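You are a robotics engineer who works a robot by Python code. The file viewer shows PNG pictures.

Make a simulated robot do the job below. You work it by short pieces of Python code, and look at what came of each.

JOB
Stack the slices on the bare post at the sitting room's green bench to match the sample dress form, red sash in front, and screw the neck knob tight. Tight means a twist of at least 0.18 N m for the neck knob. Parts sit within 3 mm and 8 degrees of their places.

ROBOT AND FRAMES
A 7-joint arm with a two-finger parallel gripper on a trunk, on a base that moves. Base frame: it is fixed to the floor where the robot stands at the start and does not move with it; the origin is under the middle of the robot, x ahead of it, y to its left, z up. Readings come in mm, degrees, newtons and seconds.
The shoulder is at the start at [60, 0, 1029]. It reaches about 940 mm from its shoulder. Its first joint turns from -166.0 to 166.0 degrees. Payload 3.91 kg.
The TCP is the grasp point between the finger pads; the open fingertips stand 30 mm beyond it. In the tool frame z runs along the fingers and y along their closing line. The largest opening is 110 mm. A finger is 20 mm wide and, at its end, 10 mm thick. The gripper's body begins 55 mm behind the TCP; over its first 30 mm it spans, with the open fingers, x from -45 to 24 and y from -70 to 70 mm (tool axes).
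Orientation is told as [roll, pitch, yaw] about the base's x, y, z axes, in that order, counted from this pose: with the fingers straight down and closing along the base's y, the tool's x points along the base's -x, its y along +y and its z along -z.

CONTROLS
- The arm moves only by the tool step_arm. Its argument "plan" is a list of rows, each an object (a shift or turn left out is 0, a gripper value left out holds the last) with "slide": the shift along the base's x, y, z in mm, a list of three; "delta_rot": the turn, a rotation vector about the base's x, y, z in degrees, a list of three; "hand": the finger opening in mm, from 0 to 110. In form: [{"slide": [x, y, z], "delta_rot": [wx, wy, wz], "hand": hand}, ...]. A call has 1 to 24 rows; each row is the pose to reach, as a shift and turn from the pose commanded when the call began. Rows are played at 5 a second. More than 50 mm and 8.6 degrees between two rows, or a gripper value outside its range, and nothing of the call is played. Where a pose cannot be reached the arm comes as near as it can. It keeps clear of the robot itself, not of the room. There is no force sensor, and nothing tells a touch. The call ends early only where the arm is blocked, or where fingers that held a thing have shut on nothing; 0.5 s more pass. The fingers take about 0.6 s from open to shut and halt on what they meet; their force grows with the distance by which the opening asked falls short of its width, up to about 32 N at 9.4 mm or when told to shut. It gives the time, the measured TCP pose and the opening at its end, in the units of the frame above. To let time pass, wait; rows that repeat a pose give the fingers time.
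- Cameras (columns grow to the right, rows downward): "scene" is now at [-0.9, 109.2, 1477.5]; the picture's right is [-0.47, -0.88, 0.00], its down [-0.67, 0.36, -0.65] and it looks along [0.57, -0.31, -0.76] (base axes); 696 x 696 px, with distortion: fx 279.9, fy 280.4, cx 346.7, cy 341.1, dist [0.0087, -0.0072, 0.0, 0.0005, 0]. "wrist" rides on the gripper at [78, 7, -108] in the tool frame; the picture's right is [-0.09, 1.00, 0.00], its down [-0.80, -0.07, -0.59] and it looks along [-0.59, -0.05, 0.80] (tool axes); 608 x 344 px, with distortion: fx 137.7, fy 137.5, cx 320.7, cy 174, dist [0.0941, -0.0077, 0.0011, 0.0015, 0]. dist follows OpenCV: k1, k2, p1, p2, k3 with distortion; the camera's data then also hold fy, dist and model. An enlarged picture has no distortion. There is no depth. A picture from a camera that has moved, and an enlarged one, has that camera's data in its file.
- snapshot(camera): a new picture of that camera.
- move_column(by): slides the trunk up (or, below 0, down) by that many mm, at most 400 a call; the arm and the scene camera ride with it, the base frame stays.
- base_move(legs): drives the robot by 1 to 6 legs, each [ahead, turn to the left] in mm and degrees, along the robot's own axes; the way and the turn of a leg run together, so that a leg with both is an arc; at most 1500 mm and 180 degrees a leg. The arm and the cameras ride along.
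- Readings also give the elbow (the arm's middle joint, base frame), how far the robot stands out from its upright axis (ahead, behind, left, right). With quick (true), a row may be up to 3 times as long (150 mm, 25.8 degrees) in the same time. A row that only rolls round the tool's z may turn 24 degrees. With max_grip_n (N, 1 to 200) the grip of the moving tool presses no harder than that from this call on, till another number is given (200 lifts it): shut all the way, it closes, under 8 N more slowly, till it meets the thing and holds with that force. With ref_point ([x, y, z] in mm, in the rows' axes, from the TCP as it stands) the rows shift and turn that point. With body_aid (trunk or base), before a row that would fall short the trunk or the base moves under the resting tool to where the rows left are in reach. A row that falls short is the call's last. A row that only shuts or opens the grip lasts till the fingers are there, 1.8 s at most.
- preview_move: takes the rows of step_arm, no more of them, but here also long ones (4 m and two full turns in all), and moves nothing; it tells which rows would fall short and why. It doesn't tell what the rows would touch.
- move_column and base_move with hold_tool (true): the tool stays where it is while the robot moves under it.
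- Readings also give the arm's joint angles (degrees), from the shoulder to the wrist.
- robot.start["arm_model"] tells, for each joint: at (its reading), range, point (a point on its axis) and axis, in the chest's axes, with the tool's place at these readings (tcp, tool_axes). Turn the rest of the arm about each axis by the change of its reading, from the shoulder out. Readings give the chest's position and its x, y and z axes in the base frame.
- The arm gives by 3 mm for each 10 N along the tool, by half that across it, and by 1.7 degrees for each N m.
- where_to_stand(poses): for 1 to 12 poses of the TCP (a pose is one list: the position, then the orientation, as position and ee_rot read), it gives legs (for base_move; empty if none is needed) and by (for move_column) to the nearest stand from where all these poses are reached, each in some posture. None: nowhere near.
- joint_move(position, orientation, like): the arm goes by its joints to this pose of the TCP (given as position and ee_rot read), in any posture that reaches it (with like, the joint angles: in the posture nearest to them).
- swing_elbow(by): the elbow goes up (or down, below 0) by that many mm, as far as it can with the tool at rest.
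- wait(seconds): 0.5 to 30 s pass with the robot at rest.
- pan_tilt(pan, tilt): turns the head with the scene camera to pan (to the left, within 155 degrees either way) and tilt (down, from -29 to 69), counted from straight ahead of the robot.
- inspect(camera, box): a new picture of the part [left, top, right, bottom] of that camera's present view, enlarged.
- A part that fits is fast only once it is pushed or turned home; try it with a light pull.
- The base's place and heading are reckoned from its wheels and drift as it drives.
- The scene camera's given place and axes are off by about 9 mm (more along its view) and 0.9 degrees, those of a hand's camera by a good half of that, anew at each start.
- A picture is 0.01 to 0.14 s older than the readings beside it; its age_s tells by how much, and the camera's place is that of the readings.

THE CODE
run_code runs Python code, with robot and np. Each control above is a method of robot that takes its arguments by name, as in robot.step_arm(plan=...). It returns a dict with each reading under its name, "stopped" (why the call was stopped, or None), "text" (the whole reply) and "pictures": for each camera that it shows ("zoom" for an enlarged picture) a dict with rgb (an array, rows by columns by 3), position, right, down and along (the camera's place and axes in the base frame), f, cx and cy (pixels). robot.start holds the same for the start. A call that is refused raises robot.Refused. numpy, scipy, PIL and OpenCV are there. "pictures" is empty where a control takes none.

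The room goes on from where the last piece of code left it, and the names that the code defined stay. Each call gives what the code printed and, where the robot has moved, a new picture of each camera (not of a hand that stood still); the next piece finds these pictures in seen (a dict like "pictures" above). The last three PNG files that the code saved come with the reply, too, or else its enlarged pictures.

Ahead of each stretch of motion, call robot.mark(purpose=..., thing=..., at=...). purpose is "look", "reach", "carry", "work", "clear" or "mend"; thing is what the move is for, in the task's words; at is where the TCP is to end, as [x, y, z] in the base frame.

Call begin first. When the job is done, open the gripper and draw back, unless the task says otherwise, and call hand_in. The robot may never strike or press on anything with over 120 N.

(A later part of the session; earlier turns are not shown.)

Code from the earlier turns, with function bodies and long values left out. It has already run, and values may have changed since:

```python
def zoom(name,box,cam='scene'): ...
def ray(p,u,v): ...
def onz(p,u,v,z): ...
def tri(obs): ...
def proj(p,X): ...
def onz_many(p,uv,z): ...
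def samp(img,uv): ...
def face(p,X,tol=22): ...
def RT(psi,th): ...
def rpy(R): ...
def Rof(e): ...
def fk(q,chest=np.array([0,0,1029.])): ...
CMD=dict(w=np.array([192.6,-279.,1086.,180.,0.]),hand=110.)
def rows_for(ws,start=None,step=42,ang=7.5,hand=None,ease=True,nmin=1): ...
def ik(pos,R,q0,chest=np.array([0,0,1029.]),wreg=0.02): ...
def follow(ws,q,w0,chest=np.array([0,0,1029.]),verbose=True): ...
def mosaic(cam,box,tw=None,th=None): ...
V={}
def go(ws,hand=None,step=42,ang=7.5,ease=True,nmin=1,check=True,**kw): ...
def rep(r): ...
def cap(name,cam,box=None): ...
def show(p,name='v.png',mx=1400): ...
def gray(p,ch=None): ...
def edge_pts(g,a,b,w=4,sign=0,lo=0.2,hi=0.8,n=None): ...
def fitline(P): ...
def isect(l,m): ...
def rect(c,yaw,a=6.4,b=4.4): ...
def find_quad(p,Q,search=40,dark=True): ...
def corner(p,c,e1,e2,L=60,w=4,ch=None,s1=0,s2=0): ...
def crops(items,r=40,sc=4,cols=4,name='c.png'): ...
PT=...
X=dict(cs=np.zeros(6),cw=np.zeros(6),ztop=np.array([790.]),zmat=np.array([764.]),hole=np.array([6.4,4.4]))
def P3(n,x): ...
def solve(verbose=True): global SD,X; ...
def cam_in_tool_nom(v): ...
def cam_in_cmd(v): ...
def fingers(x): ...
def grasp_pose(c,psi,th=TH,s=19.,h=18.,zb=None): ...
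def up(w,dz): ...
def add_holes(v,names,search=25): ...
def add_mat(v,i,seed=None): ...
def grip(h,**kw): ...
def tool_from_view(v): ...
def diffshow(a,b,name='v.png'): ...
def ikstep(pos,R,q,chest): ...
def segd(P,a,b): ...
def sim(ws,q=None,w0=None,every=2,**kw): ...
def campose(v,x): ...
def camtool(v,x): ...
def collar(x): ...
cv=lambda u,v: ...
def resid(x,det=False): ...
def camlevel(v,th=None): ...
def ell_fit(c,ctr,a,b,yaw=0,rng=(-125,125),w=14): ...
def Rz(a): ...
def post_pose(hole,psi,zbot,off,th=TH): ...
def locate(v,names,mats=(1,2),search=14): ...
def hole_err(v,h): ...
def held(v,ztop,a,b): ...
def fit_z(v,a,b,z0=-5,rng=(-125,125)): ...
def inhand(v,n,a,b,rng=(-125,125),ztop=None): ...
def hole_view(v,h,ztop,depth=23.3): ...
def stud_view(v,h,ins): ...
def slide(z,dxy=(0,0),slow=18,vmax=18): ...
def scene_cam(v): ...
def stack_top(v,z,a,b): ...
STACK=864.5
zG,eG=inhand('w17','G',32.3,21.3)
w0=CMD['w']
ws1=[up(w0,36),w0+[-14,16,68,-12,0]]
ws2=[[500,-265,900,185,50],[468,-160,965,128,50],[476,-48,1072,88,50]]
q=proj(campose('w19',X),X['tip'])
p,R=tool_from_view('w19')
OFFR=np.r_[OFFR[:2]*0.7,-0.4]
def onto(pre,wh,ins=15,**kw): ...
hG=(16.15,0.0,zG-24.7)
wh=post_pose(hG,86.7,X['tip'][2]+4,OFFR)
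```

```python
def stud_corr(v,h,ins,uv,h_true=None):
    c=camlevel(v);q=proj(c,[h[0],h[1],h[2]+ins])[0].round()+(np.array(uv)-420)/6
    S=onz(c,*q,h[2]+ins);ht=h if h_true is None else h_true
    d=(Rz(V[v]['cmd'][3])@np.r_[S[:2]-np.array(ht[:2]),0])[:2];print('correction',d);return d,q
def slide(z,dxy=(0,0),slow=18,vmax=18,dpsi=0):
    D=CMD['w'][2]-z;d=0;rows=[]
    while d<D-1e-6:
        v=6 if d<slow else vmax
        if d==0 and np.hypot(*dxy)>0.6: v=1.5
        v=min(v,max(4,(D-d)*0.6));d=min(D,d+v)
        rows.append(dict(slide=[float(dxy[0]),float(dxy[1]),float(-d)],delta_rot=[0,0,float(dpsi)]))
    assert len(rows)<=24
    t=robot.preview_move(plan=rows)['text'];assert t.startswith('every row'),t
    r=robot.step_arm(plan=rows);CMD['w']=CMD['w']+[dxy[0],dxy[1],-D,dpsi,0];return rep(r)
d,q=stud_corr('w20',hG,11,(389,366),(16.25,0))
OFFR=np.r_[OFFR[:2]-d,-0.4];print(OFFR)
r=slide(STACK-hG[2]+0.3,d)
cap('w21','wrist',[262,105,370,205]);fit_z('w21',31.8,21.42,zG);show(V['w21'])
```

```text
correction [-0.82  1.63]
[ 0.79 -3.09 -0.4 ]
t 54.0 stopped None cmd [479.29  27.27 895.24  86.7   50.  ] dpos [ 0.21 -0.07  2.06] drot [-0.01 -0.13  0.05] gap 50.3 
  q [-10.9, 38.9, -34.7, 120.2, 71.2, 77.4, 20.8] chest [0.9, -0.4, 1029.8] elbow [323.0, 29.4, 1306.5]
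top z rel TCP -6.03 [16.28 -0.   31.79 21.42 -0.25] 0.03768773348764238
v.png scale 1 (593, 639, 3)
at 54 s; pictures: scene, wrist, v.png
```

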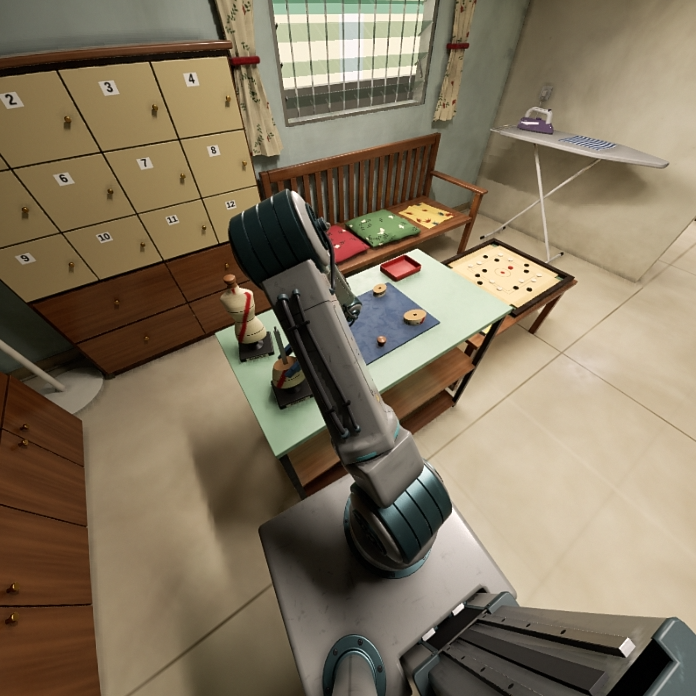

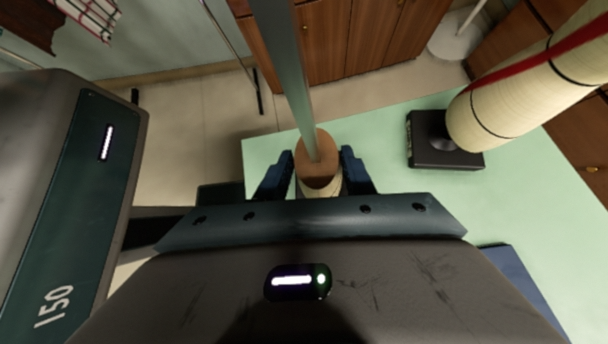

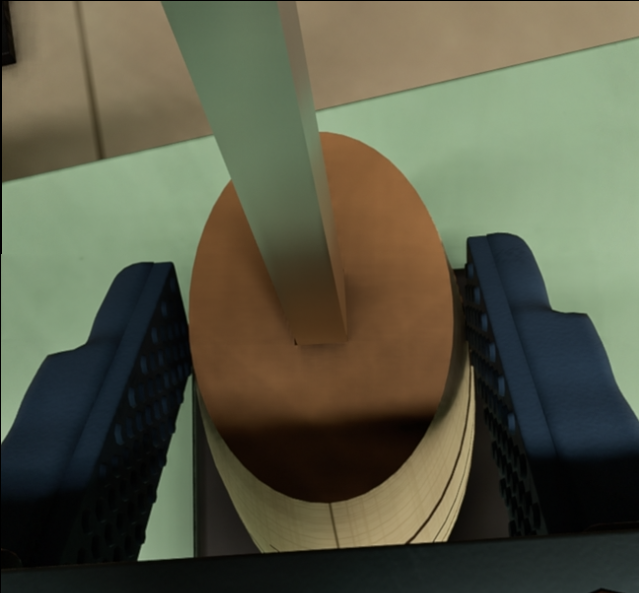

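```python
cap('s21','scene',[210,265,326,415]);stack_top('s21',889.3,31.8,21.45)
def release(ws,hand,**kw):
    rows,P=rows_for(ws,hand=hand,**kw);rows=[dict(hand=float(hand))]+rows
    t=robot.preview_move(plan=rows)['text'];assert t.startswith('every row'),t
    r=robot.step_arm(plan=rows);CMD['w']=P[-1].copy();CMD['hand']=hand;return rep(r)
w0=CMD['w']
wr=[w0+[-2,-35,20,0,0],[485,-70,935,105,48]]
robot.mark(purpose='clear',thing='upper hip slice',at=[485,-70,935])
r=release(wr,70)
gF=grasp_pose(X['F'],X['F'][3],h=18.5);print(gF)
ws=[[570,-235,920,195,35],up(gF,75)+[-15,15,0,-12,0],up(gF,45)]
q=sim(ws,ang=8.4,every=3);q=sim([gF],q=q,w0=ws[-1])
cap('s22','scene',[210,265,326,415]);stack_top('s22',889.3,31.8,21.45)
```

```text
match 0.96 shift -0.0 0.8
stack top 889.5
s.png scale 0.9658246656760773 (1346, 1041, 3)
t 56.3 stopped None cmd [485. -70. 935. 105.  48.] dpos [0.2 0.8 1. ] drot [-0.09  0.32 -0.03] gap 70.1 
  q [-2.5, 42.5, -37.7, 102.6, 50.8, 92.6, 16.6] chest [1.0, -0.2, 1029.8] elbow [339.7, -11.6, 1291.2]
[ 725.65 -411.47  795.56  289.11   50.  ]
rows 24
[487. -77. 935. 109.  47.] q [ -2.  43. -38. 101.  48.  93.  15.] elb [ 344.  -12. 1286.] fore/hand post [218, 116] samp [331, 259]
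[ 504. -119.  933.  133.   41.] q [ -1.  48. -36.  88.  34.  96.   2.] elb [ 364.  -16. 1261.] fore/hand post [212, 159] samp [305, 276]
[ 527. -163.  929.  157.   37.] q [  0.  52. -35.  77.  21.  96. -14.] elb [ 381.  -23. 1237.] fore/hand post [202, 207] samp [284, 293]
[ 553. -208.  924.  181.   35.] q [  2.  56. -33.  68.  10.  93. -32.] elb [ 393.  -30. 1216.] fore/hand post [192, 257] samp [270, 295]
[ 584. -255.  917.  205.   36.] q [  3.  59. -31.  62.  -1.  87. -51.] elb [ 403.  -38. 1196.] fore/hand post [182, 310] samp [261, 292]
[ 626. -306.  908.  229.   41.] q [  4.  64. -31.  54. -11.  79. -68.] elb [ 415.  -47. 1165.] fore/hand post [164, 337] samp [252, 292]
[ 670. -355.  893.  253.   47.] q [  5.  68. -31.  53. -20.  64. -81.] elb [ 421.  -52. 1145.] fore/hand post [151, 342] samp [251, 299]
[ 710. -396.  871.  277.   50.] q [  7.  68. -31.  58. -28.  40. -92.] elb [ 420.  -64. 1142.] fore/hand post [158, 349] samp [273, 327]
[ 726. -411.  841.  289.   50.] q [ 10.  69. -29.  60. -31.  26. -97.] elb [ 420.  -79. 1132.] fore/hand post [165, 358] samp [291, 350]
rows 3
[ 726. -411.  829.  289.   50.] q [  9.  71. -30.  60. -31.  26. -96.] elb [ 422.  -79. 1124.] fore/hand post [160, 358] samp [290, 350]
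[ 726. -411.  796.  289.   50.] q [  9.  75. -31.  58. -31.  24. -94.] elb [ 428.  -80. 1099.] fore/hand post [146, 358] samp [288, 350]
match 0.98 shift 0.1 0.8
stack top 887.9
s.png scale 0.9658246656760773 (1346, 1041, 3)
at 56 s; pictures: scene, wrist, s.png
```

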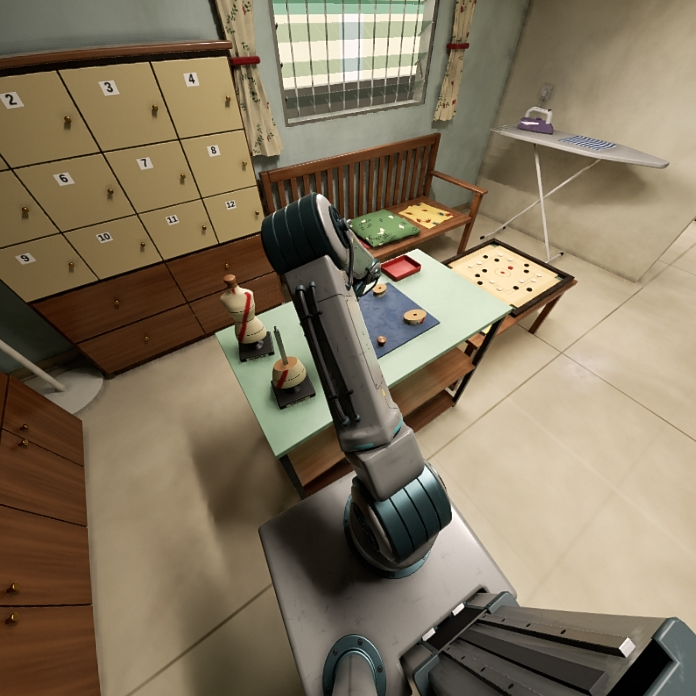

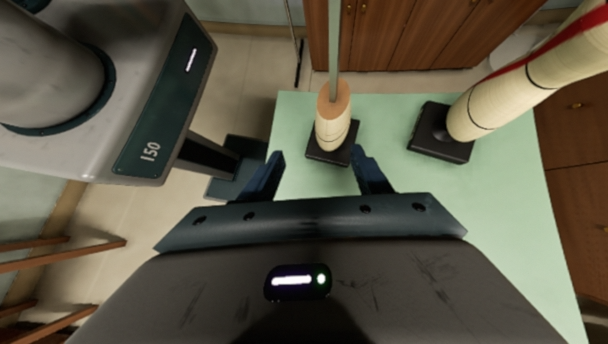

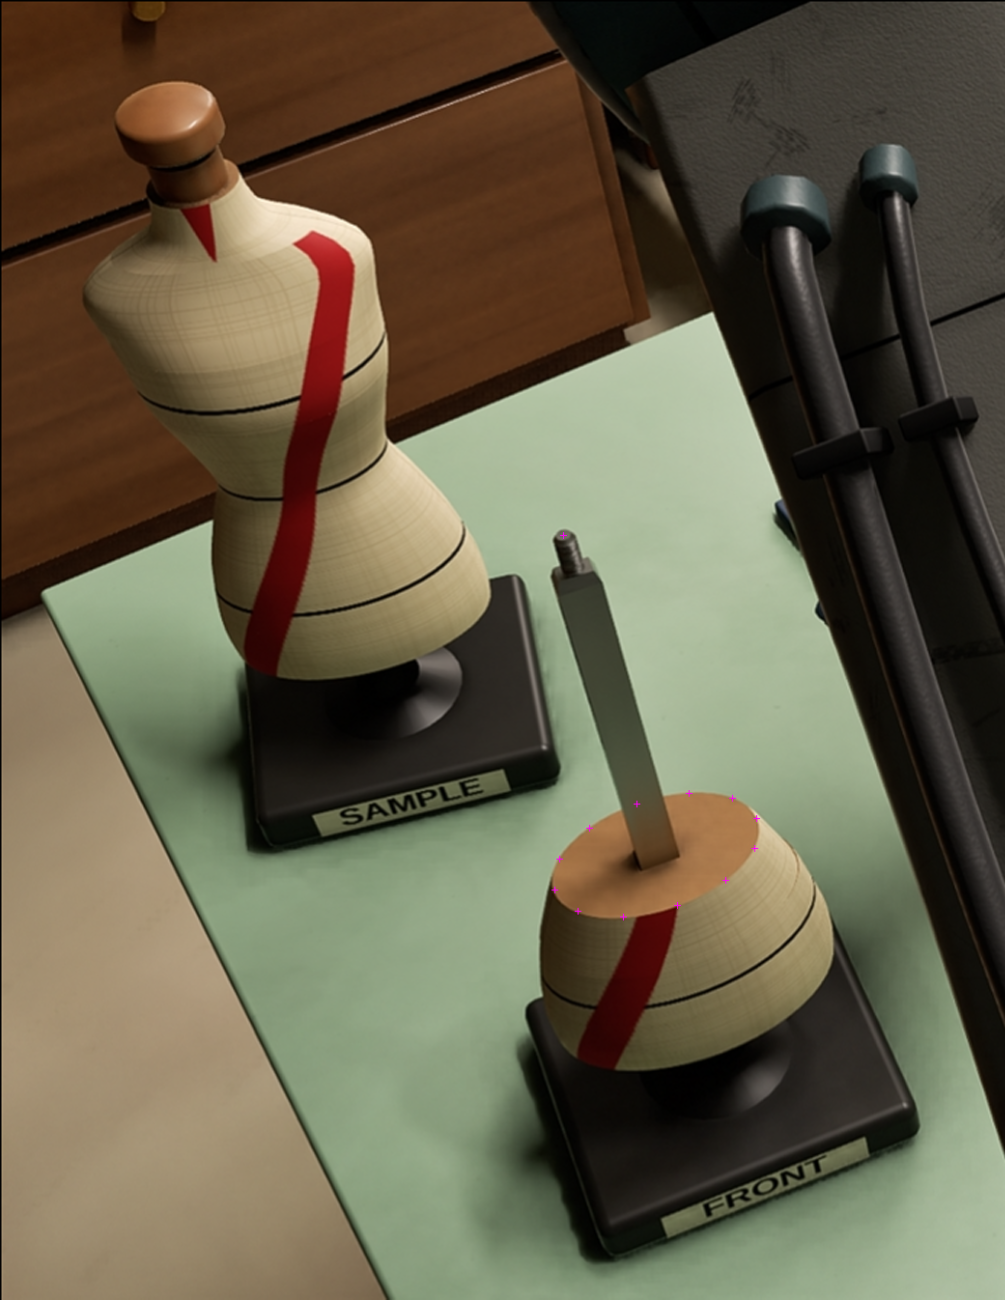

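```python
STACK=888.0
robot.mark(purpose='reach',thing='waist slice',at=gF[:3].tolist())
r=go(ws,ang=8.4,hand=66)
def pre_look(v,n,a,b,rng=(-125,125)):
    cap(v,'wrist',[262,105,370,205]);show(V[v])
    zt=P3(n,X)[2]-(CMD['w'][2]-0.5);z,e=inhand(v,n,a,b,ztop=zt,rng=rng)
    c=CMD['w'][:2]+(Rz(CMD['w'][3])@np.r_[e[:2],0])[:2];print('centre (commanded frame)',c,'map',X[n][:2],'psi',CMD['w'][3]+e[4]);return c,CMD['w'][3]+e[4]
c,psi=pre_look('w23','F',31.5,22)
```

```text
Traceback (most recent call last):
  File "code46", line 3, in <module>
    r=go(ws,ang=8.4,hand=66)
  File "code11", line 7, in go
    assert t.startswith('every row is in reach'),t
           ~~~~~~~~~~~~^^^^^^^^^^^^^^^^^^^^^^^^^
AssertionError: would fall short: row 23 (row 23: the arm is stretched; short by 22.0 mm and 330.0 degrees; another posture of the arm reaches the last pose; with body_aid the robot looks for a place from which the rows are in reach)
at 56 s; pictures: scene, wrist
```

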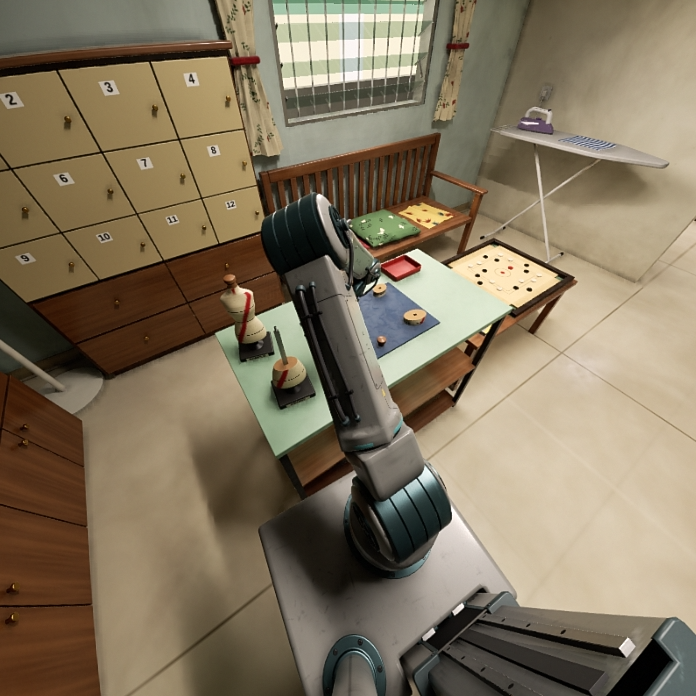

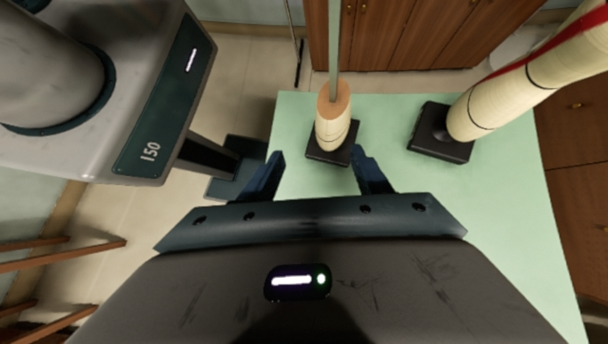

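```python
_rows_for=rows_for
def rows_for(*a,**kw):
    rows,P=_rows_for(*a,**kw);prev=np.zeros(3)
    for r in rows:
        v=np.array(r['delta_rot']);n=np.linalg.norm(v)
        if n>1e-6:
            alt=v*(n-360)/n
            if np.linalg.norm(alt-prev)<np.linalg.norm(v-prev): v=alt
        r['delta_rot']=[float(x) for x in v];prev=v
    return rows,P
r=go(ws,ang=8.4,hand=66)
def pre_look(v,n,a,b,rng=(-125,125)):
    cap(v,'wrist',[262,105,370,205]);show(V[v])
    zt=P3(n,X)[2]-(CMD['w'][2]-0.5);z,e=inhand(v,n,a,b,ztop=zt,rng=rng)
    c=CMD['w'][:2]+(Rz(CMD['w'][3])@np.r_[e[:2],0])[:2];print('centre (commanded frame)',c,'map',X[n][:2],'psi',CMD['w'][3]+e[4]);return c,CMD['w'][3]+e[4]
c,psi=pre_look('w23','F',31.5,22)
```

```text
t 61.6 stopped None cmd [ 725.65 -411.47  840.56  289.11   50.  ] dpos [0.35 0.67 2.14] drot [-0.11  0.3   0.21] gap 65.9 
  q [9.8, 69.4, -28.7, 59.6, -31.7, 26.8, -97.6] chest [0.6, 1.1, 1028.6] elbow [421.4, -80.5, 1131.7]
v.png scale 1 (593, 639, 3)
w23 hole 0.98 [ 13.94  -0.93 -50.61] [20.12  3.15  7.81  3.28  7.78 -5.04 20.05 -5.12] ellipse (array([13.91, -0.94, 31.81, 22.1 , -0.3 ]), 0.009161581421005108)
centre (commanded frame) [ 729.32 -424.92] map [ 730.42 -425.23] psi 288.80419339672227
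at 62 s; pictures: scene, wrist, v.png
```

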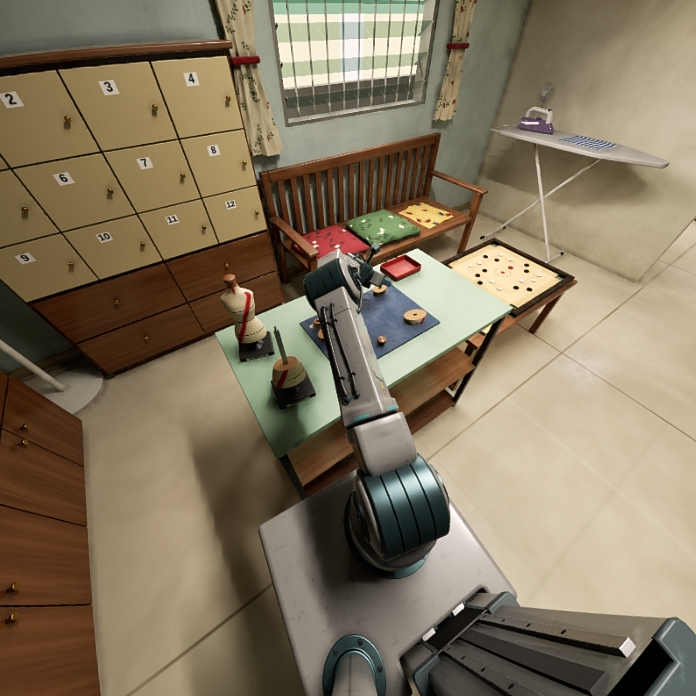

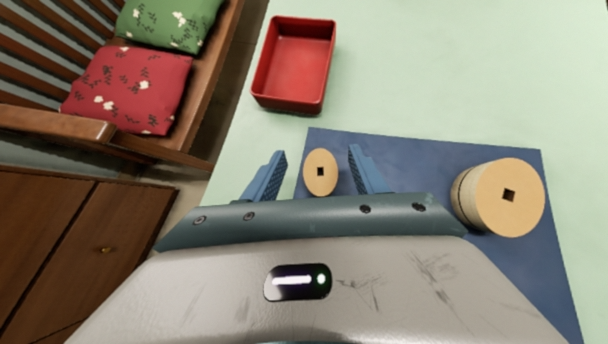

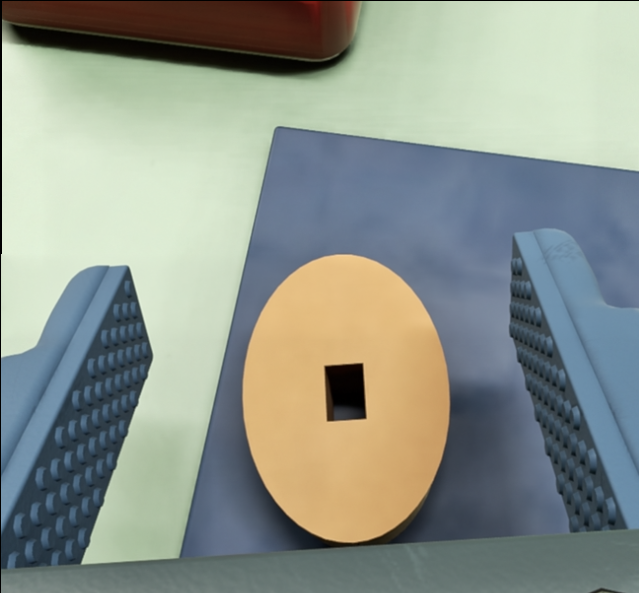

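```python
gF=grasp_pose((c+X['F'][:2])/2,288.9,s=19.5,h=19);print(gF)
r=go([gF],step=25)
r=grip(0,max_grip_n=16)
cap('w24','wrist',[262,105,370,205]);show(V['w24'],mx=900);
zF,eF=inhand('w24','F',31.8,22.1)
```

```text
[ 725.03 -410.94  796.38  288.9    50.  ]
t 62.8 stopped None cmd [ 725.03 -410.94  796.38  288.9    50.  ] dpos [-0.03  1.14  0.22] drot [-0.18  0.21 -0.01] gap 65.9 
  q [9.5, 74.4, -30.1, 57.7, -31.9, 25.5, -93.6] chest [0.7, 1.1, 1028.6] elbow [425.6, -81.3, 1098.2]
t 64.3 stopped None cmd [ 725.03 -410.94  796.38  288.9    50.  ] dpos [0.97 0.34 0.72] drot [-0.2   0.27 -0.28] gap 42.9 
  q [9.5, 74.5, -30.0, 57.5, -31.9, 25.6, -93.7] chest [0.7, 1.1, 1028.6] elbow [427.4, -82.8, 1099.5]
v.png scale 1 (593, 639, 3)
w24 tool - cmd [-0.6  -0.49 -0.6 ] [-0.14  0.15  0.01]  read - cmd [0.97 0.34 0.72]
w24 hole 0.98 [14.43  0.23 -6.33] [20.6   4.43  8.27  4.4   8.27 -3.97 20.61 -3.93] ellipse (array([14.4 ,  0.22, 31.87, 22.11,  0.28]), 0.024944732794490394)
at 64 s; pictures: scene, wrist, v.png
```

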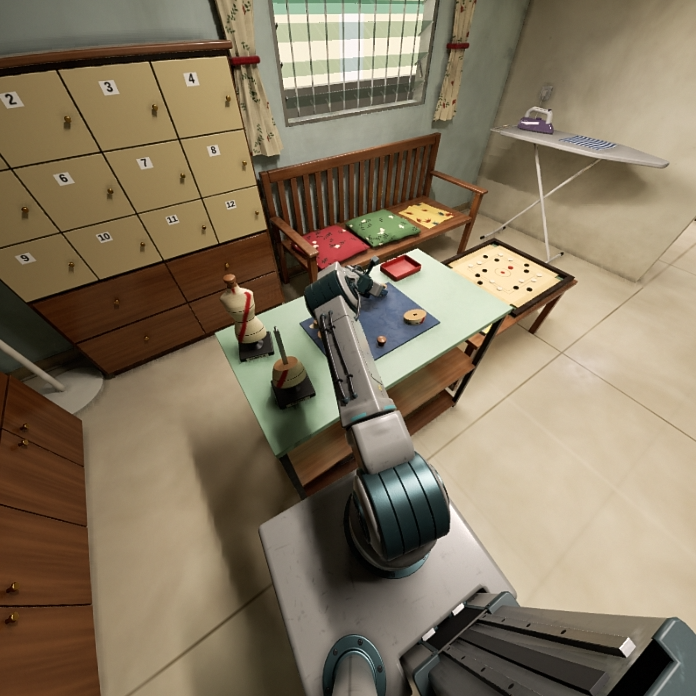

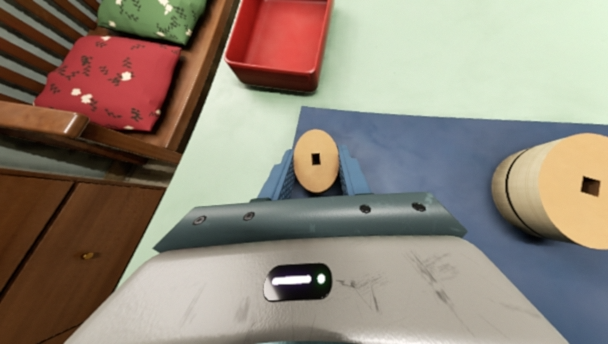

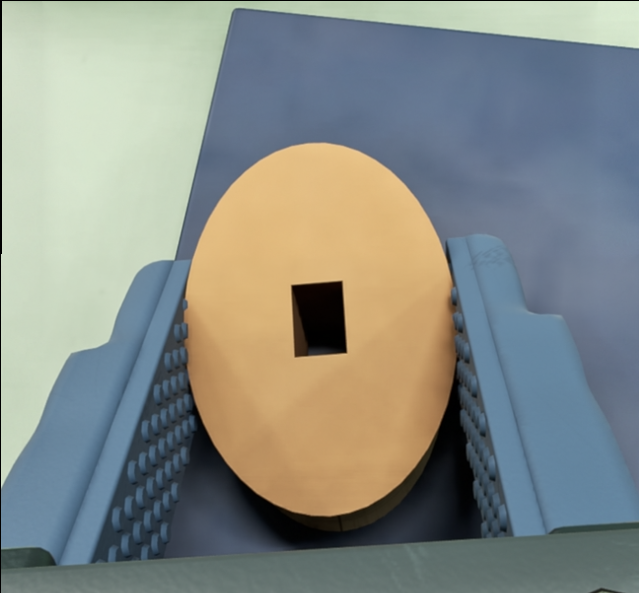

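```python
hF=(14.42,0.22,zF-24.1)
OFFR=np.array([0.6,-2.6,-0.2])
wh=post_pose(hF,86.3,X['tip'][2]+4,OFFR);print(wh)
w0=CMD['w']
robot.mark(purpose='carry',thing='waist slice',at=[wh[0],wh[1],STACK-hF[2]])
r=go([w0+[-2,2,32,-2,0],[640,-385,865,255,50],[500,-265,905,185,50],[468,-160,965,128,50]],ang=8.3)
cap('w25','wrist',[262,105,370,205]);z,e=inhand('w25','F',31.8,22.1,ztop=zF)
assert np.abs(e[:2]-hF[:2]).max()<0.6 and abs(e[2]-31.87)<0.4,e
r=onto([[475,-50,1066,94,50],wh+[0,-4,11,0,0]],wh,step=36)
cap('w26','wrist',[262,105,370,205]);z,e=inhand('w26','F',31.8,22.1,ztop=zF);stud_view('w26',hF,11);
```

```text
[ 479.71   28.5  1060.73   86.3    50.  ]
t 68.9 stopped None cmd [ 468. -160.  965.  128.   50.] dpos [1.3 1.2 0.9] drot [ 0.04 -0.21  0.07] gap 42.9 
  q [3.4, 49.0, -41.1, 86.6, 34.1, 108.0, -2.1] chest [0.8, 1.2, 1028.4] elbow [364.8, -41.8, 1254.3]
w25 hole 0.86 [14.45  0.21 -6.33] [20.51  4.41  8.45  4.37  8.33 -3.99 20.52 -3.96] ellipse (array([14.44,  0.22, 31.62, 22.06,  0.81]), 0.03518744235721853)
t 71.6 stopped None cmd [ 479.71   28.5  1045.73   86.3    50.  ] dpos [-0.21  0.4  -0.13] drot [-0.1   0.07  0.18] gap 42.9 
  q [-19.2, 21.2, -43.6, 115.4, 60.1, 84.0, 41.6] chest [0.8, 1.2, 1028.4] elbow [221.3, 27.6, 1370.5]
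w26 hole 0.96 [14.29  0.2  -6.33] [20.47  4.41  8.12  4.37  8.08 -4.   20.5  -3.99] ellipse (array([14.33,  0.23, 31.63, 22.04,  0.13]), 0.03472471132687169)
at 72 s; pictures: scene, wrist, c.png
```

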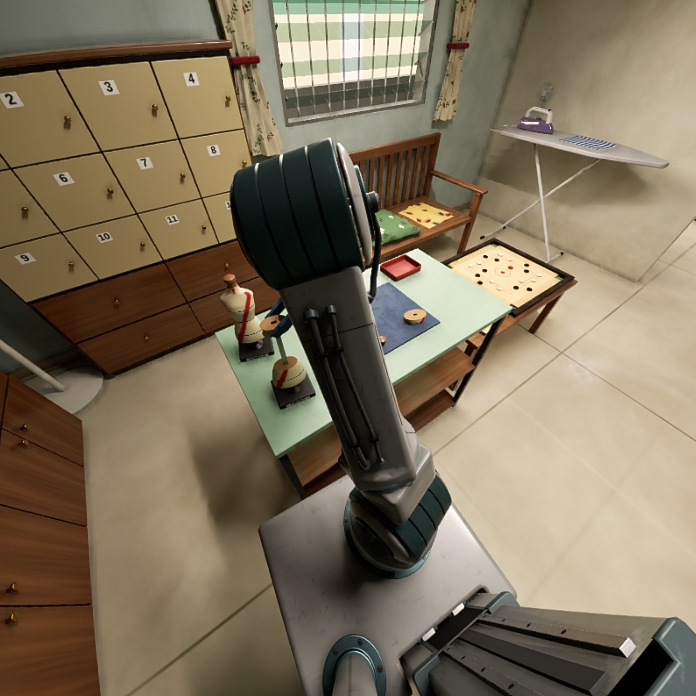

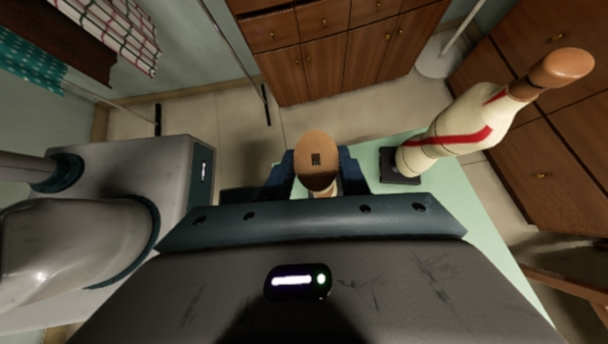

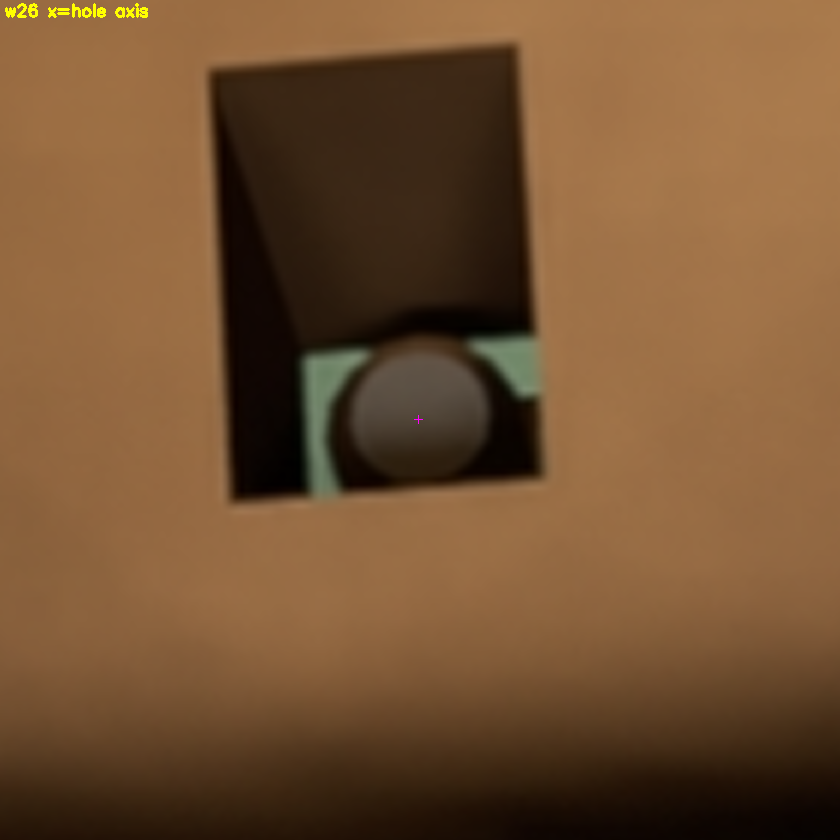

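```python
r=slide(STACK-hF[2]-0.1,(0,0.1))
cap('w27','wrist',[262,105,370,205]);fit_z('w27',31.8,22.05,zF)
cap('s27','scene',[210,265,326,415]);stack_top('s27',912,31.8,22.1)
gB=grasp_pose(X['B'],X['B'][3],h=20.5);print(gB)
w0=CMD['w'];ws=[w0+[-2,-40,8,0,0],[520,-105,915,88,50],up(gB,70)+[-12,0,0,0,0],up(gB,40)]
q=sim(ws+[gB],every=1)
```

```text
t 74.0 stopped None cmd [479.71  28.6  918.33  86.3   50.  ] dpos [0.79 0.3  2.77] drot [-0.01 -0.13  0.15] gap 42.9 
  q [-13.8, 36.4, -38.1, 120.2, 70.2, 79.3, 23.7] chest [0.6, 1.1, 1029.0] elbow [306.5, 36.3, 1315.7]
top z rel TCP -6.44 [14.29  0.2  31.69 22.05  0.32] 0.06456967165342163
match 0.93 shift 0.1 0.1
stack top 913.4
s.png scale 0.9658246656760773 (1346, 1041, 3)
[ 616.14 -159.6   797.56   92.01   50.  ]
rows 9
[478.   9. 924.  86.  50.] q [-12.  37. -39. 119.  68.  81.  23.] elb [ 311.   28. 1317.] fore/hand post [176, 30] samp [321, 224]
[481. -33. 926.  86.  50.] q [ -7.  39. -40. 116.  65.  85.  22.] elb [ 322.    9. 1307.] fore/hand post [204, 71] samp [345, 239]
[497. -71. 922.  87.  50.] q [ -2.  43. -40. 109.  64.  89.  21.] elb [ 340.  -11. 1289.] fore/hand post [220, 110] samp [355, 248]
[ 520. -105.  915.   88.   50.] q [  2.  47. -40. 101.  63.  92.  22.] elb [ 359.  -32. 1265.] fore/hand post [227, 148] samp [357, 255]
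[ 549. -132.  904.   90.   50.] q [  6.  53. -38.  91.  64.  96.  24.] elb [ 378.  -53. 1235.] fore/hand post [224, 183] samp [351, 258]
[ 581. -152.  887.   91.   50.] q [  9.  59. -37.  80.  64.  98.  27.] elb [ 394.  -74. 1199.] fore/hand post [213, 215] samp [342, 261]
[ 610. -160.  859.   92.   50.] q [ 11.  65. -35.  70.  66.  99.  30.] elb [ 407.  -89. 1161.] fore/hand post [196, 236] samp [332, 258]
[ 616. -160.  818.   92.   50.] q [ 12.  70. -34.  67.  68.  97.  29.] elb [ 415.  -96. 1131.] fore/hand post [180, 240] samp [326, 256]
[ 616. -160.  798.   92.   50.] q [ 12.  72. -34.  66.  68.  96.  28.] elb [ 418.  -99. 1117.] fore/hand post [174, 240] samp [325, 256]
at 74 s; pictures: scene, wrist, s.png
```

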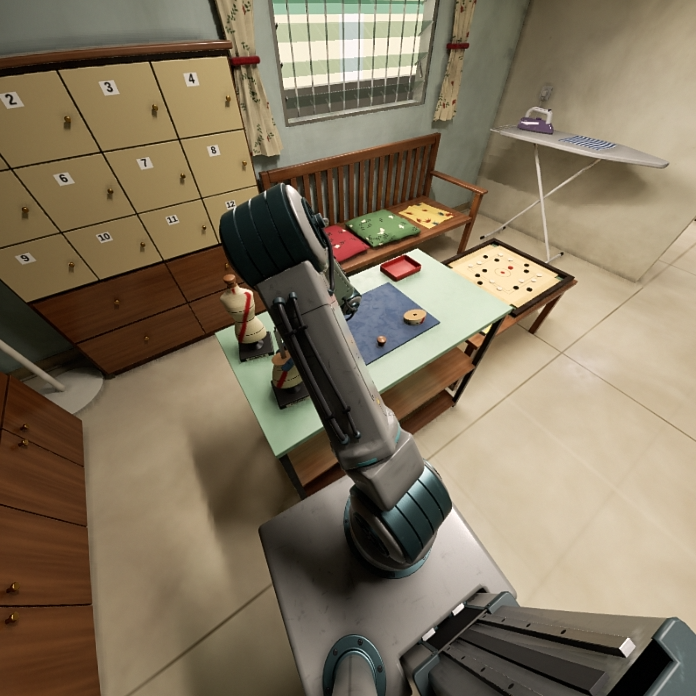

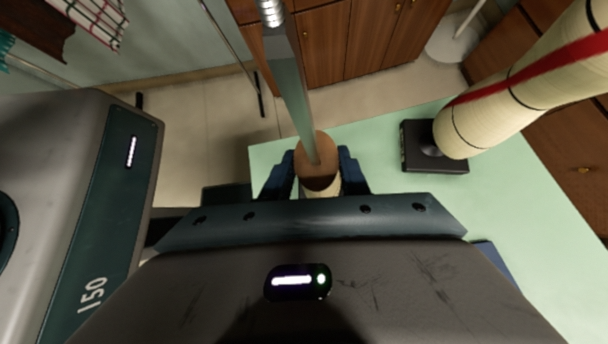

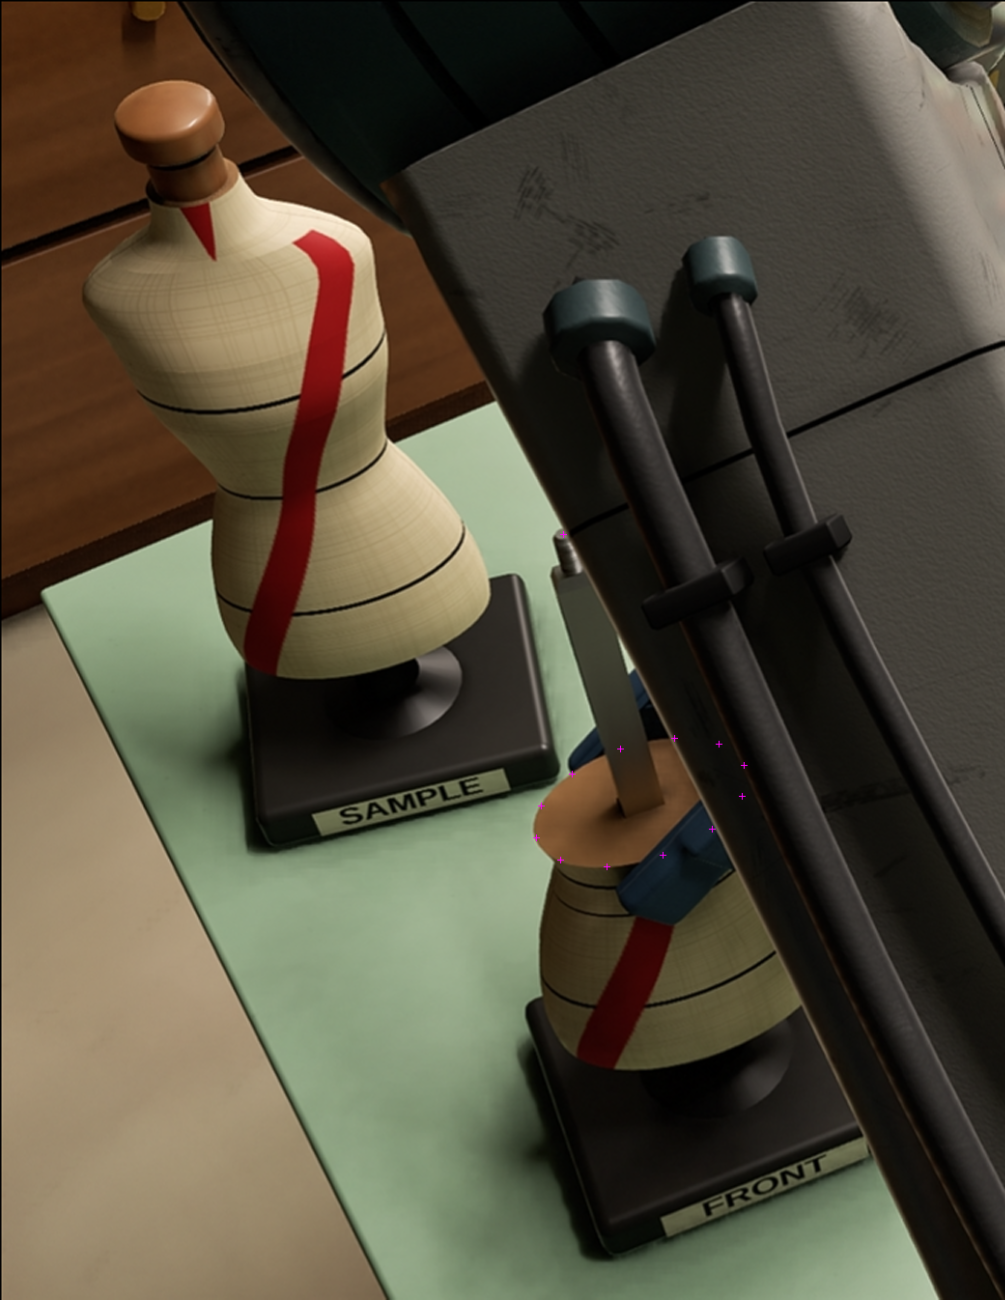

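```python
robot.mark(purpose='clear',thing='waist slice',at=ws[0][:3].tolist())
r=grip(68)
robot.mark(purpose='reach',thing='under-bust slice',at=gB[:3].tolist())
r=go(ws)
c,psi=pre_look('w28','B',39,28.3)
cap('s28','scene',[210,265,326,415]);STACK=stack_top('s28',912,31.8,22.1)
```

```text
t 74.6 stopped None cmd [479.71  28.6  918.33  86.3   50.  ] dpos [0.09 0.6  0.67] drot [ 0.09 -0.13  0.25] gap 68.0 
  q [-13.7, 36.5, -38.0, 120.3, 70.4, 79.2, 23.4] chest [0.6, 1.2, 1028.8] elbow [308.9, 37.6, 1317.6]
t 76.7 stopped None cmd [ 616.14 -159.6   837.56   92.01   50.  ] dpos [ 1.16 -0.9   0.24] drot [-0.01  0.19  0.12] gap 68.0 
  q [11.9, 68.0, -34.1, 67.5, 66.8, 98.1, 30.3] chest [1.4, 1.5, 1028.5] elbow [411.0, -94.6, 1146.2]
v.png scale 1 (593, 639, 3)
w28 hole 0.97 [ 18.2    0.66 -48.03] [24.45  4.79 12.1   4.87 11.95 -3.38 24.31 -3.63] ellipse (array([18.21,  0.64, 38.86, 28.49, -0.67]), 0.015850931305013475)
centre (commanded frame) [ 614.87 -141.43] map [ 615.63 -145.06] psi 91.34271483793127
match 0.96 shift 0.1 0.6
stack top 912.0
s.png scale 0.9658246656760773 (1346, 1041, 3)
at 77 s; pictures: scene, wrist, v.png, s.png
```

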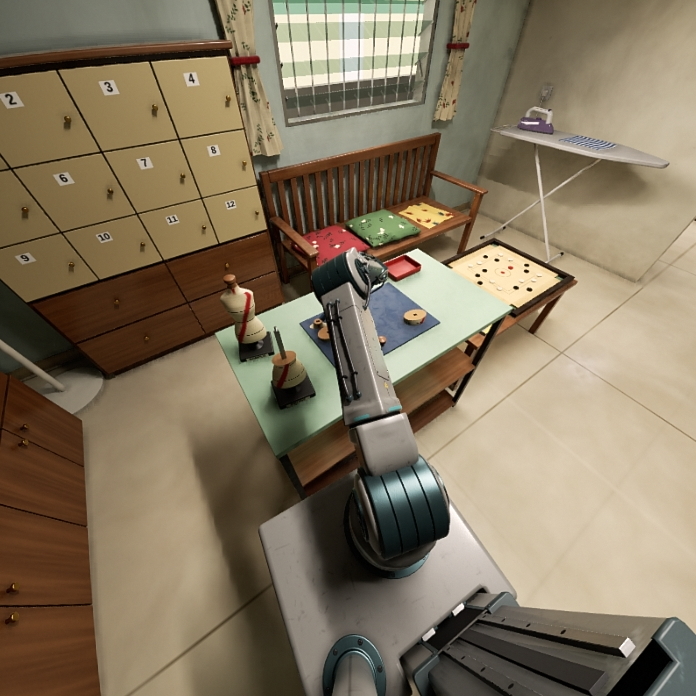

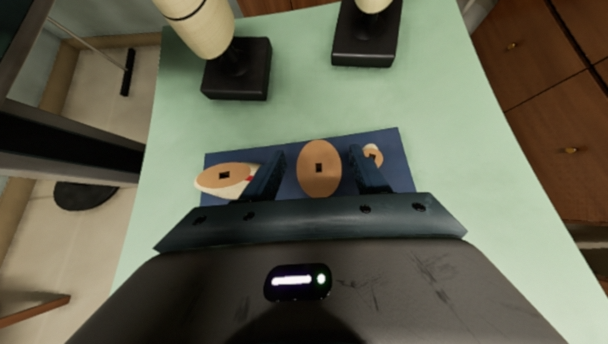

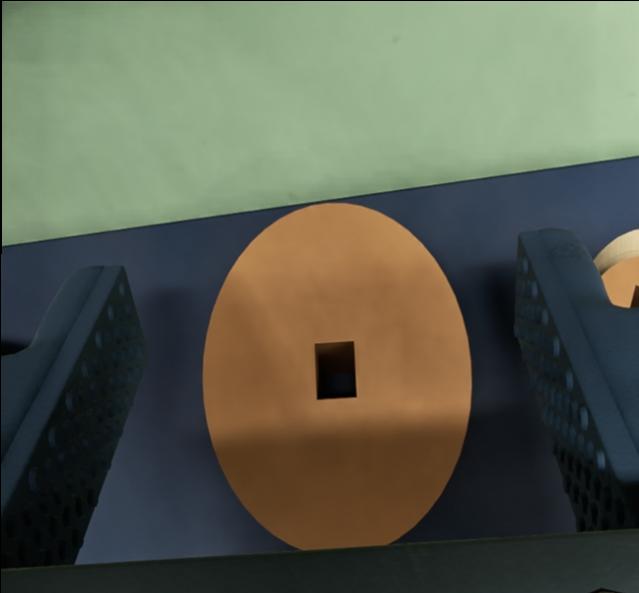

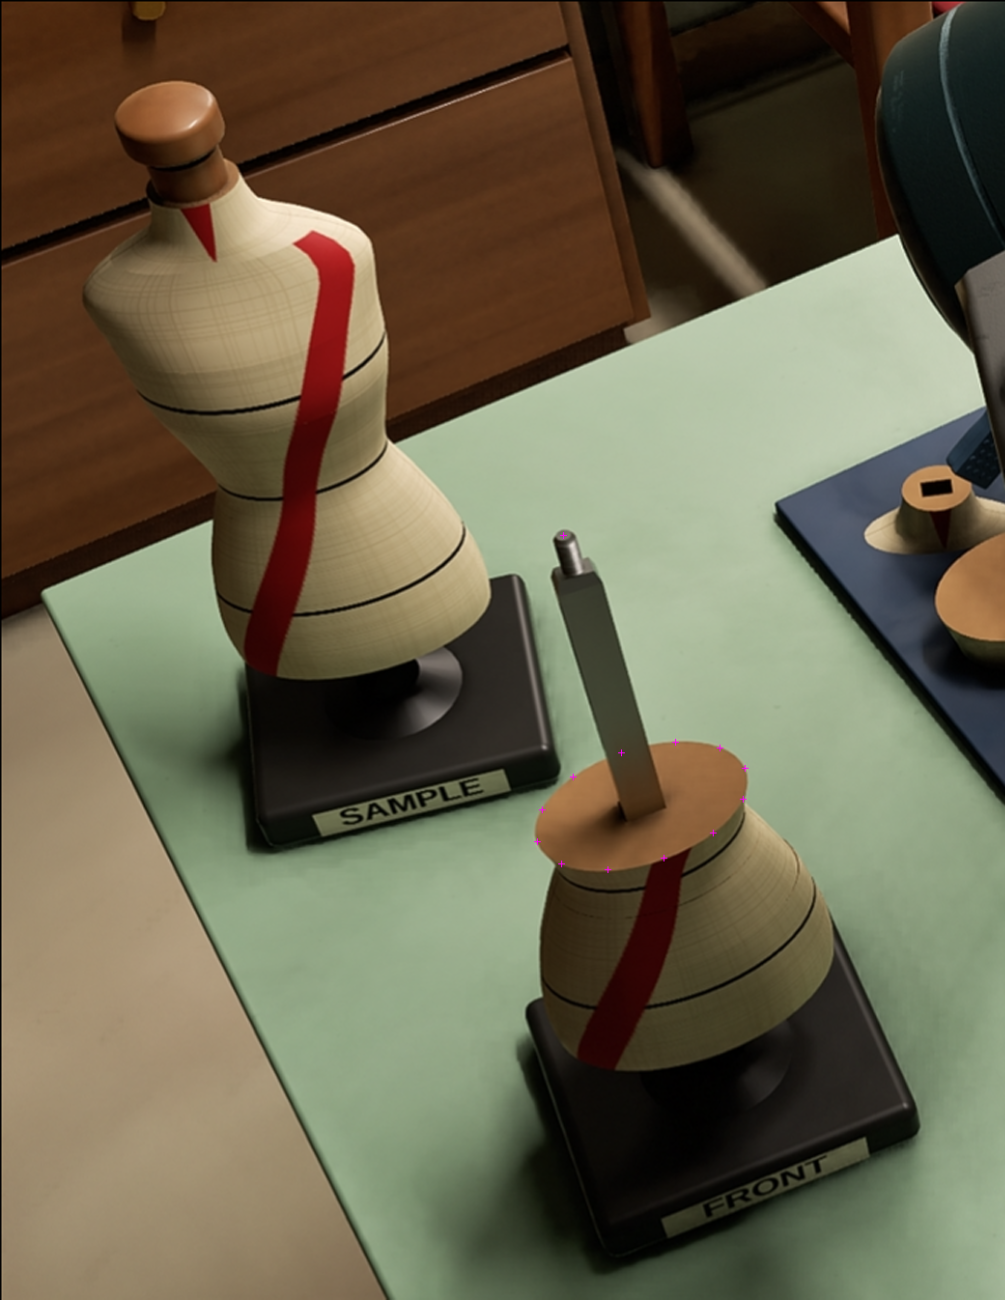

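```python
gB=grasp_pose(c,91.45,s=19.5,h=21);print(gB)
r=go([gB],step=25)
r=grip(0,max_grip_n=16)
cap('w29','wrist',[262,105,370,205]);show(V['w29'],mx=900);
zB,eB=inhand('w29','B',38.8,28.4)
```

```text
[ 615.25 -156.36  798.38   91.45   50.  ]
t 77.6 stopped None cmd [ 615.25 -156.36  798.38   91.45   50.  ] dpos [-0.75 -1.64 -1.18] drot [-0.    0.13 -0.1 ] gap 68.0 
  q [12.5, 71.3, -32.5, 67.2, 67.7, 95.1, 28.8] chest [1.6, 1.4, 1028.5] elbow [415.8, -99.3, 1120.0]
t 78.9 stopped None cmd [ 615.25 -156.36  798.38   91.45   50.  ] dpos [ 0.65 -1.44 -0.18] drot [-0.    0.13 -0.1 ] gap 55.0 
  q [12.5, 71.3, -32.4, 67.3, 67.7, 95.0, 28.8] chest [1.6, 1.5, 1028.5] elbow [415.8, -99.3, 1120.0]
v.png scale 1 (593, 639, 3)
w29 tool - cmd [ 0.88 -3.51 -1.2 ] [0.16 0.29 0.2 ]  read - cmd [ 0.65 -1.44 -0.18]
w29 hole 0.93 [15.45  0.26 -8.15] [21.65  4.49  9.24  4.45  9.23 -3.97 21.67 -3.94] ellipse (array([15.45,  0.23, 39.02, 28.57,  0.03]), 0.03165075702305292)
at 79 s; pictures: scene, wrist, v.png
```

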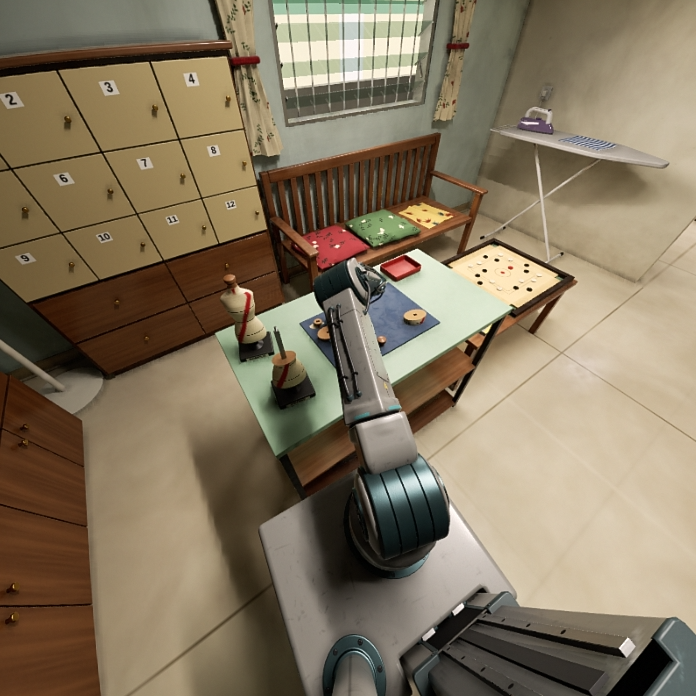

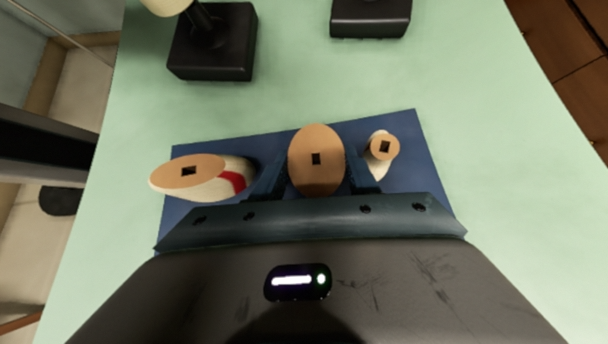

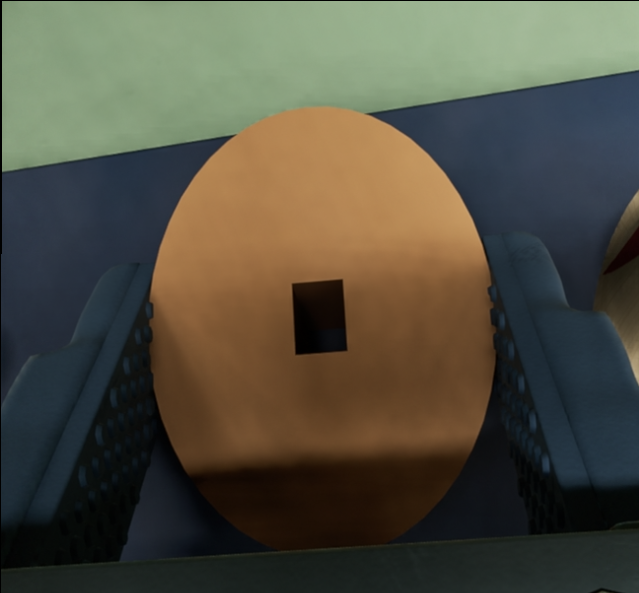

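```python
zB=-7.6;hB=(15.25,0.2,zB-24.0)
wh=post_pose(hB,86.4,X['tip'][2]+4,OFFR);print(wh)
w0=CMD['w']
robot.mark(purpose='carry',thing='under-bust slice',at=[wh[0],wh[1],STACK-hB[2]])
r=onto([up(w0,42),[550,-115,960,89,50],[490,-50,1062,87,50],wh+[0,-4,12,0,0]],wh,step=38)
cap('w30','wrist',[262,105,370,205]);z,e=inhand('w30','B',38.8,28.4,ztop=zB);stud_view('w30',hB,11);
```

```text
[ 479.66   27.67 1061.9    86.4    50.  ]
t 82.4 stopped None cmd [ 479.66   27.67 1046.9    86.4    50.  ] dpos [ 0.44  1.13 -1.3 ] drot [ 0.1  -0.07  0.02] gap 55.0 
  q [-18.4, 21.0, -42.8, 115.5, 60.1, 83.8, 41.5] chest [1.7, 1.6, 1028.5] elbow [221.7, 26.9, 1373.2]
w30 hole 0.96 [15.22  0.22 -7.6 ] [21.4   4.43  9.05  4.39  8.98 -3.97 21.42 -3.99] ellipse (array([15.68,  0.22, 38.35, 28.28, -0.16]), 0.051550321750170776)
at 82 s; pictures: scene, wrist, c.png
```

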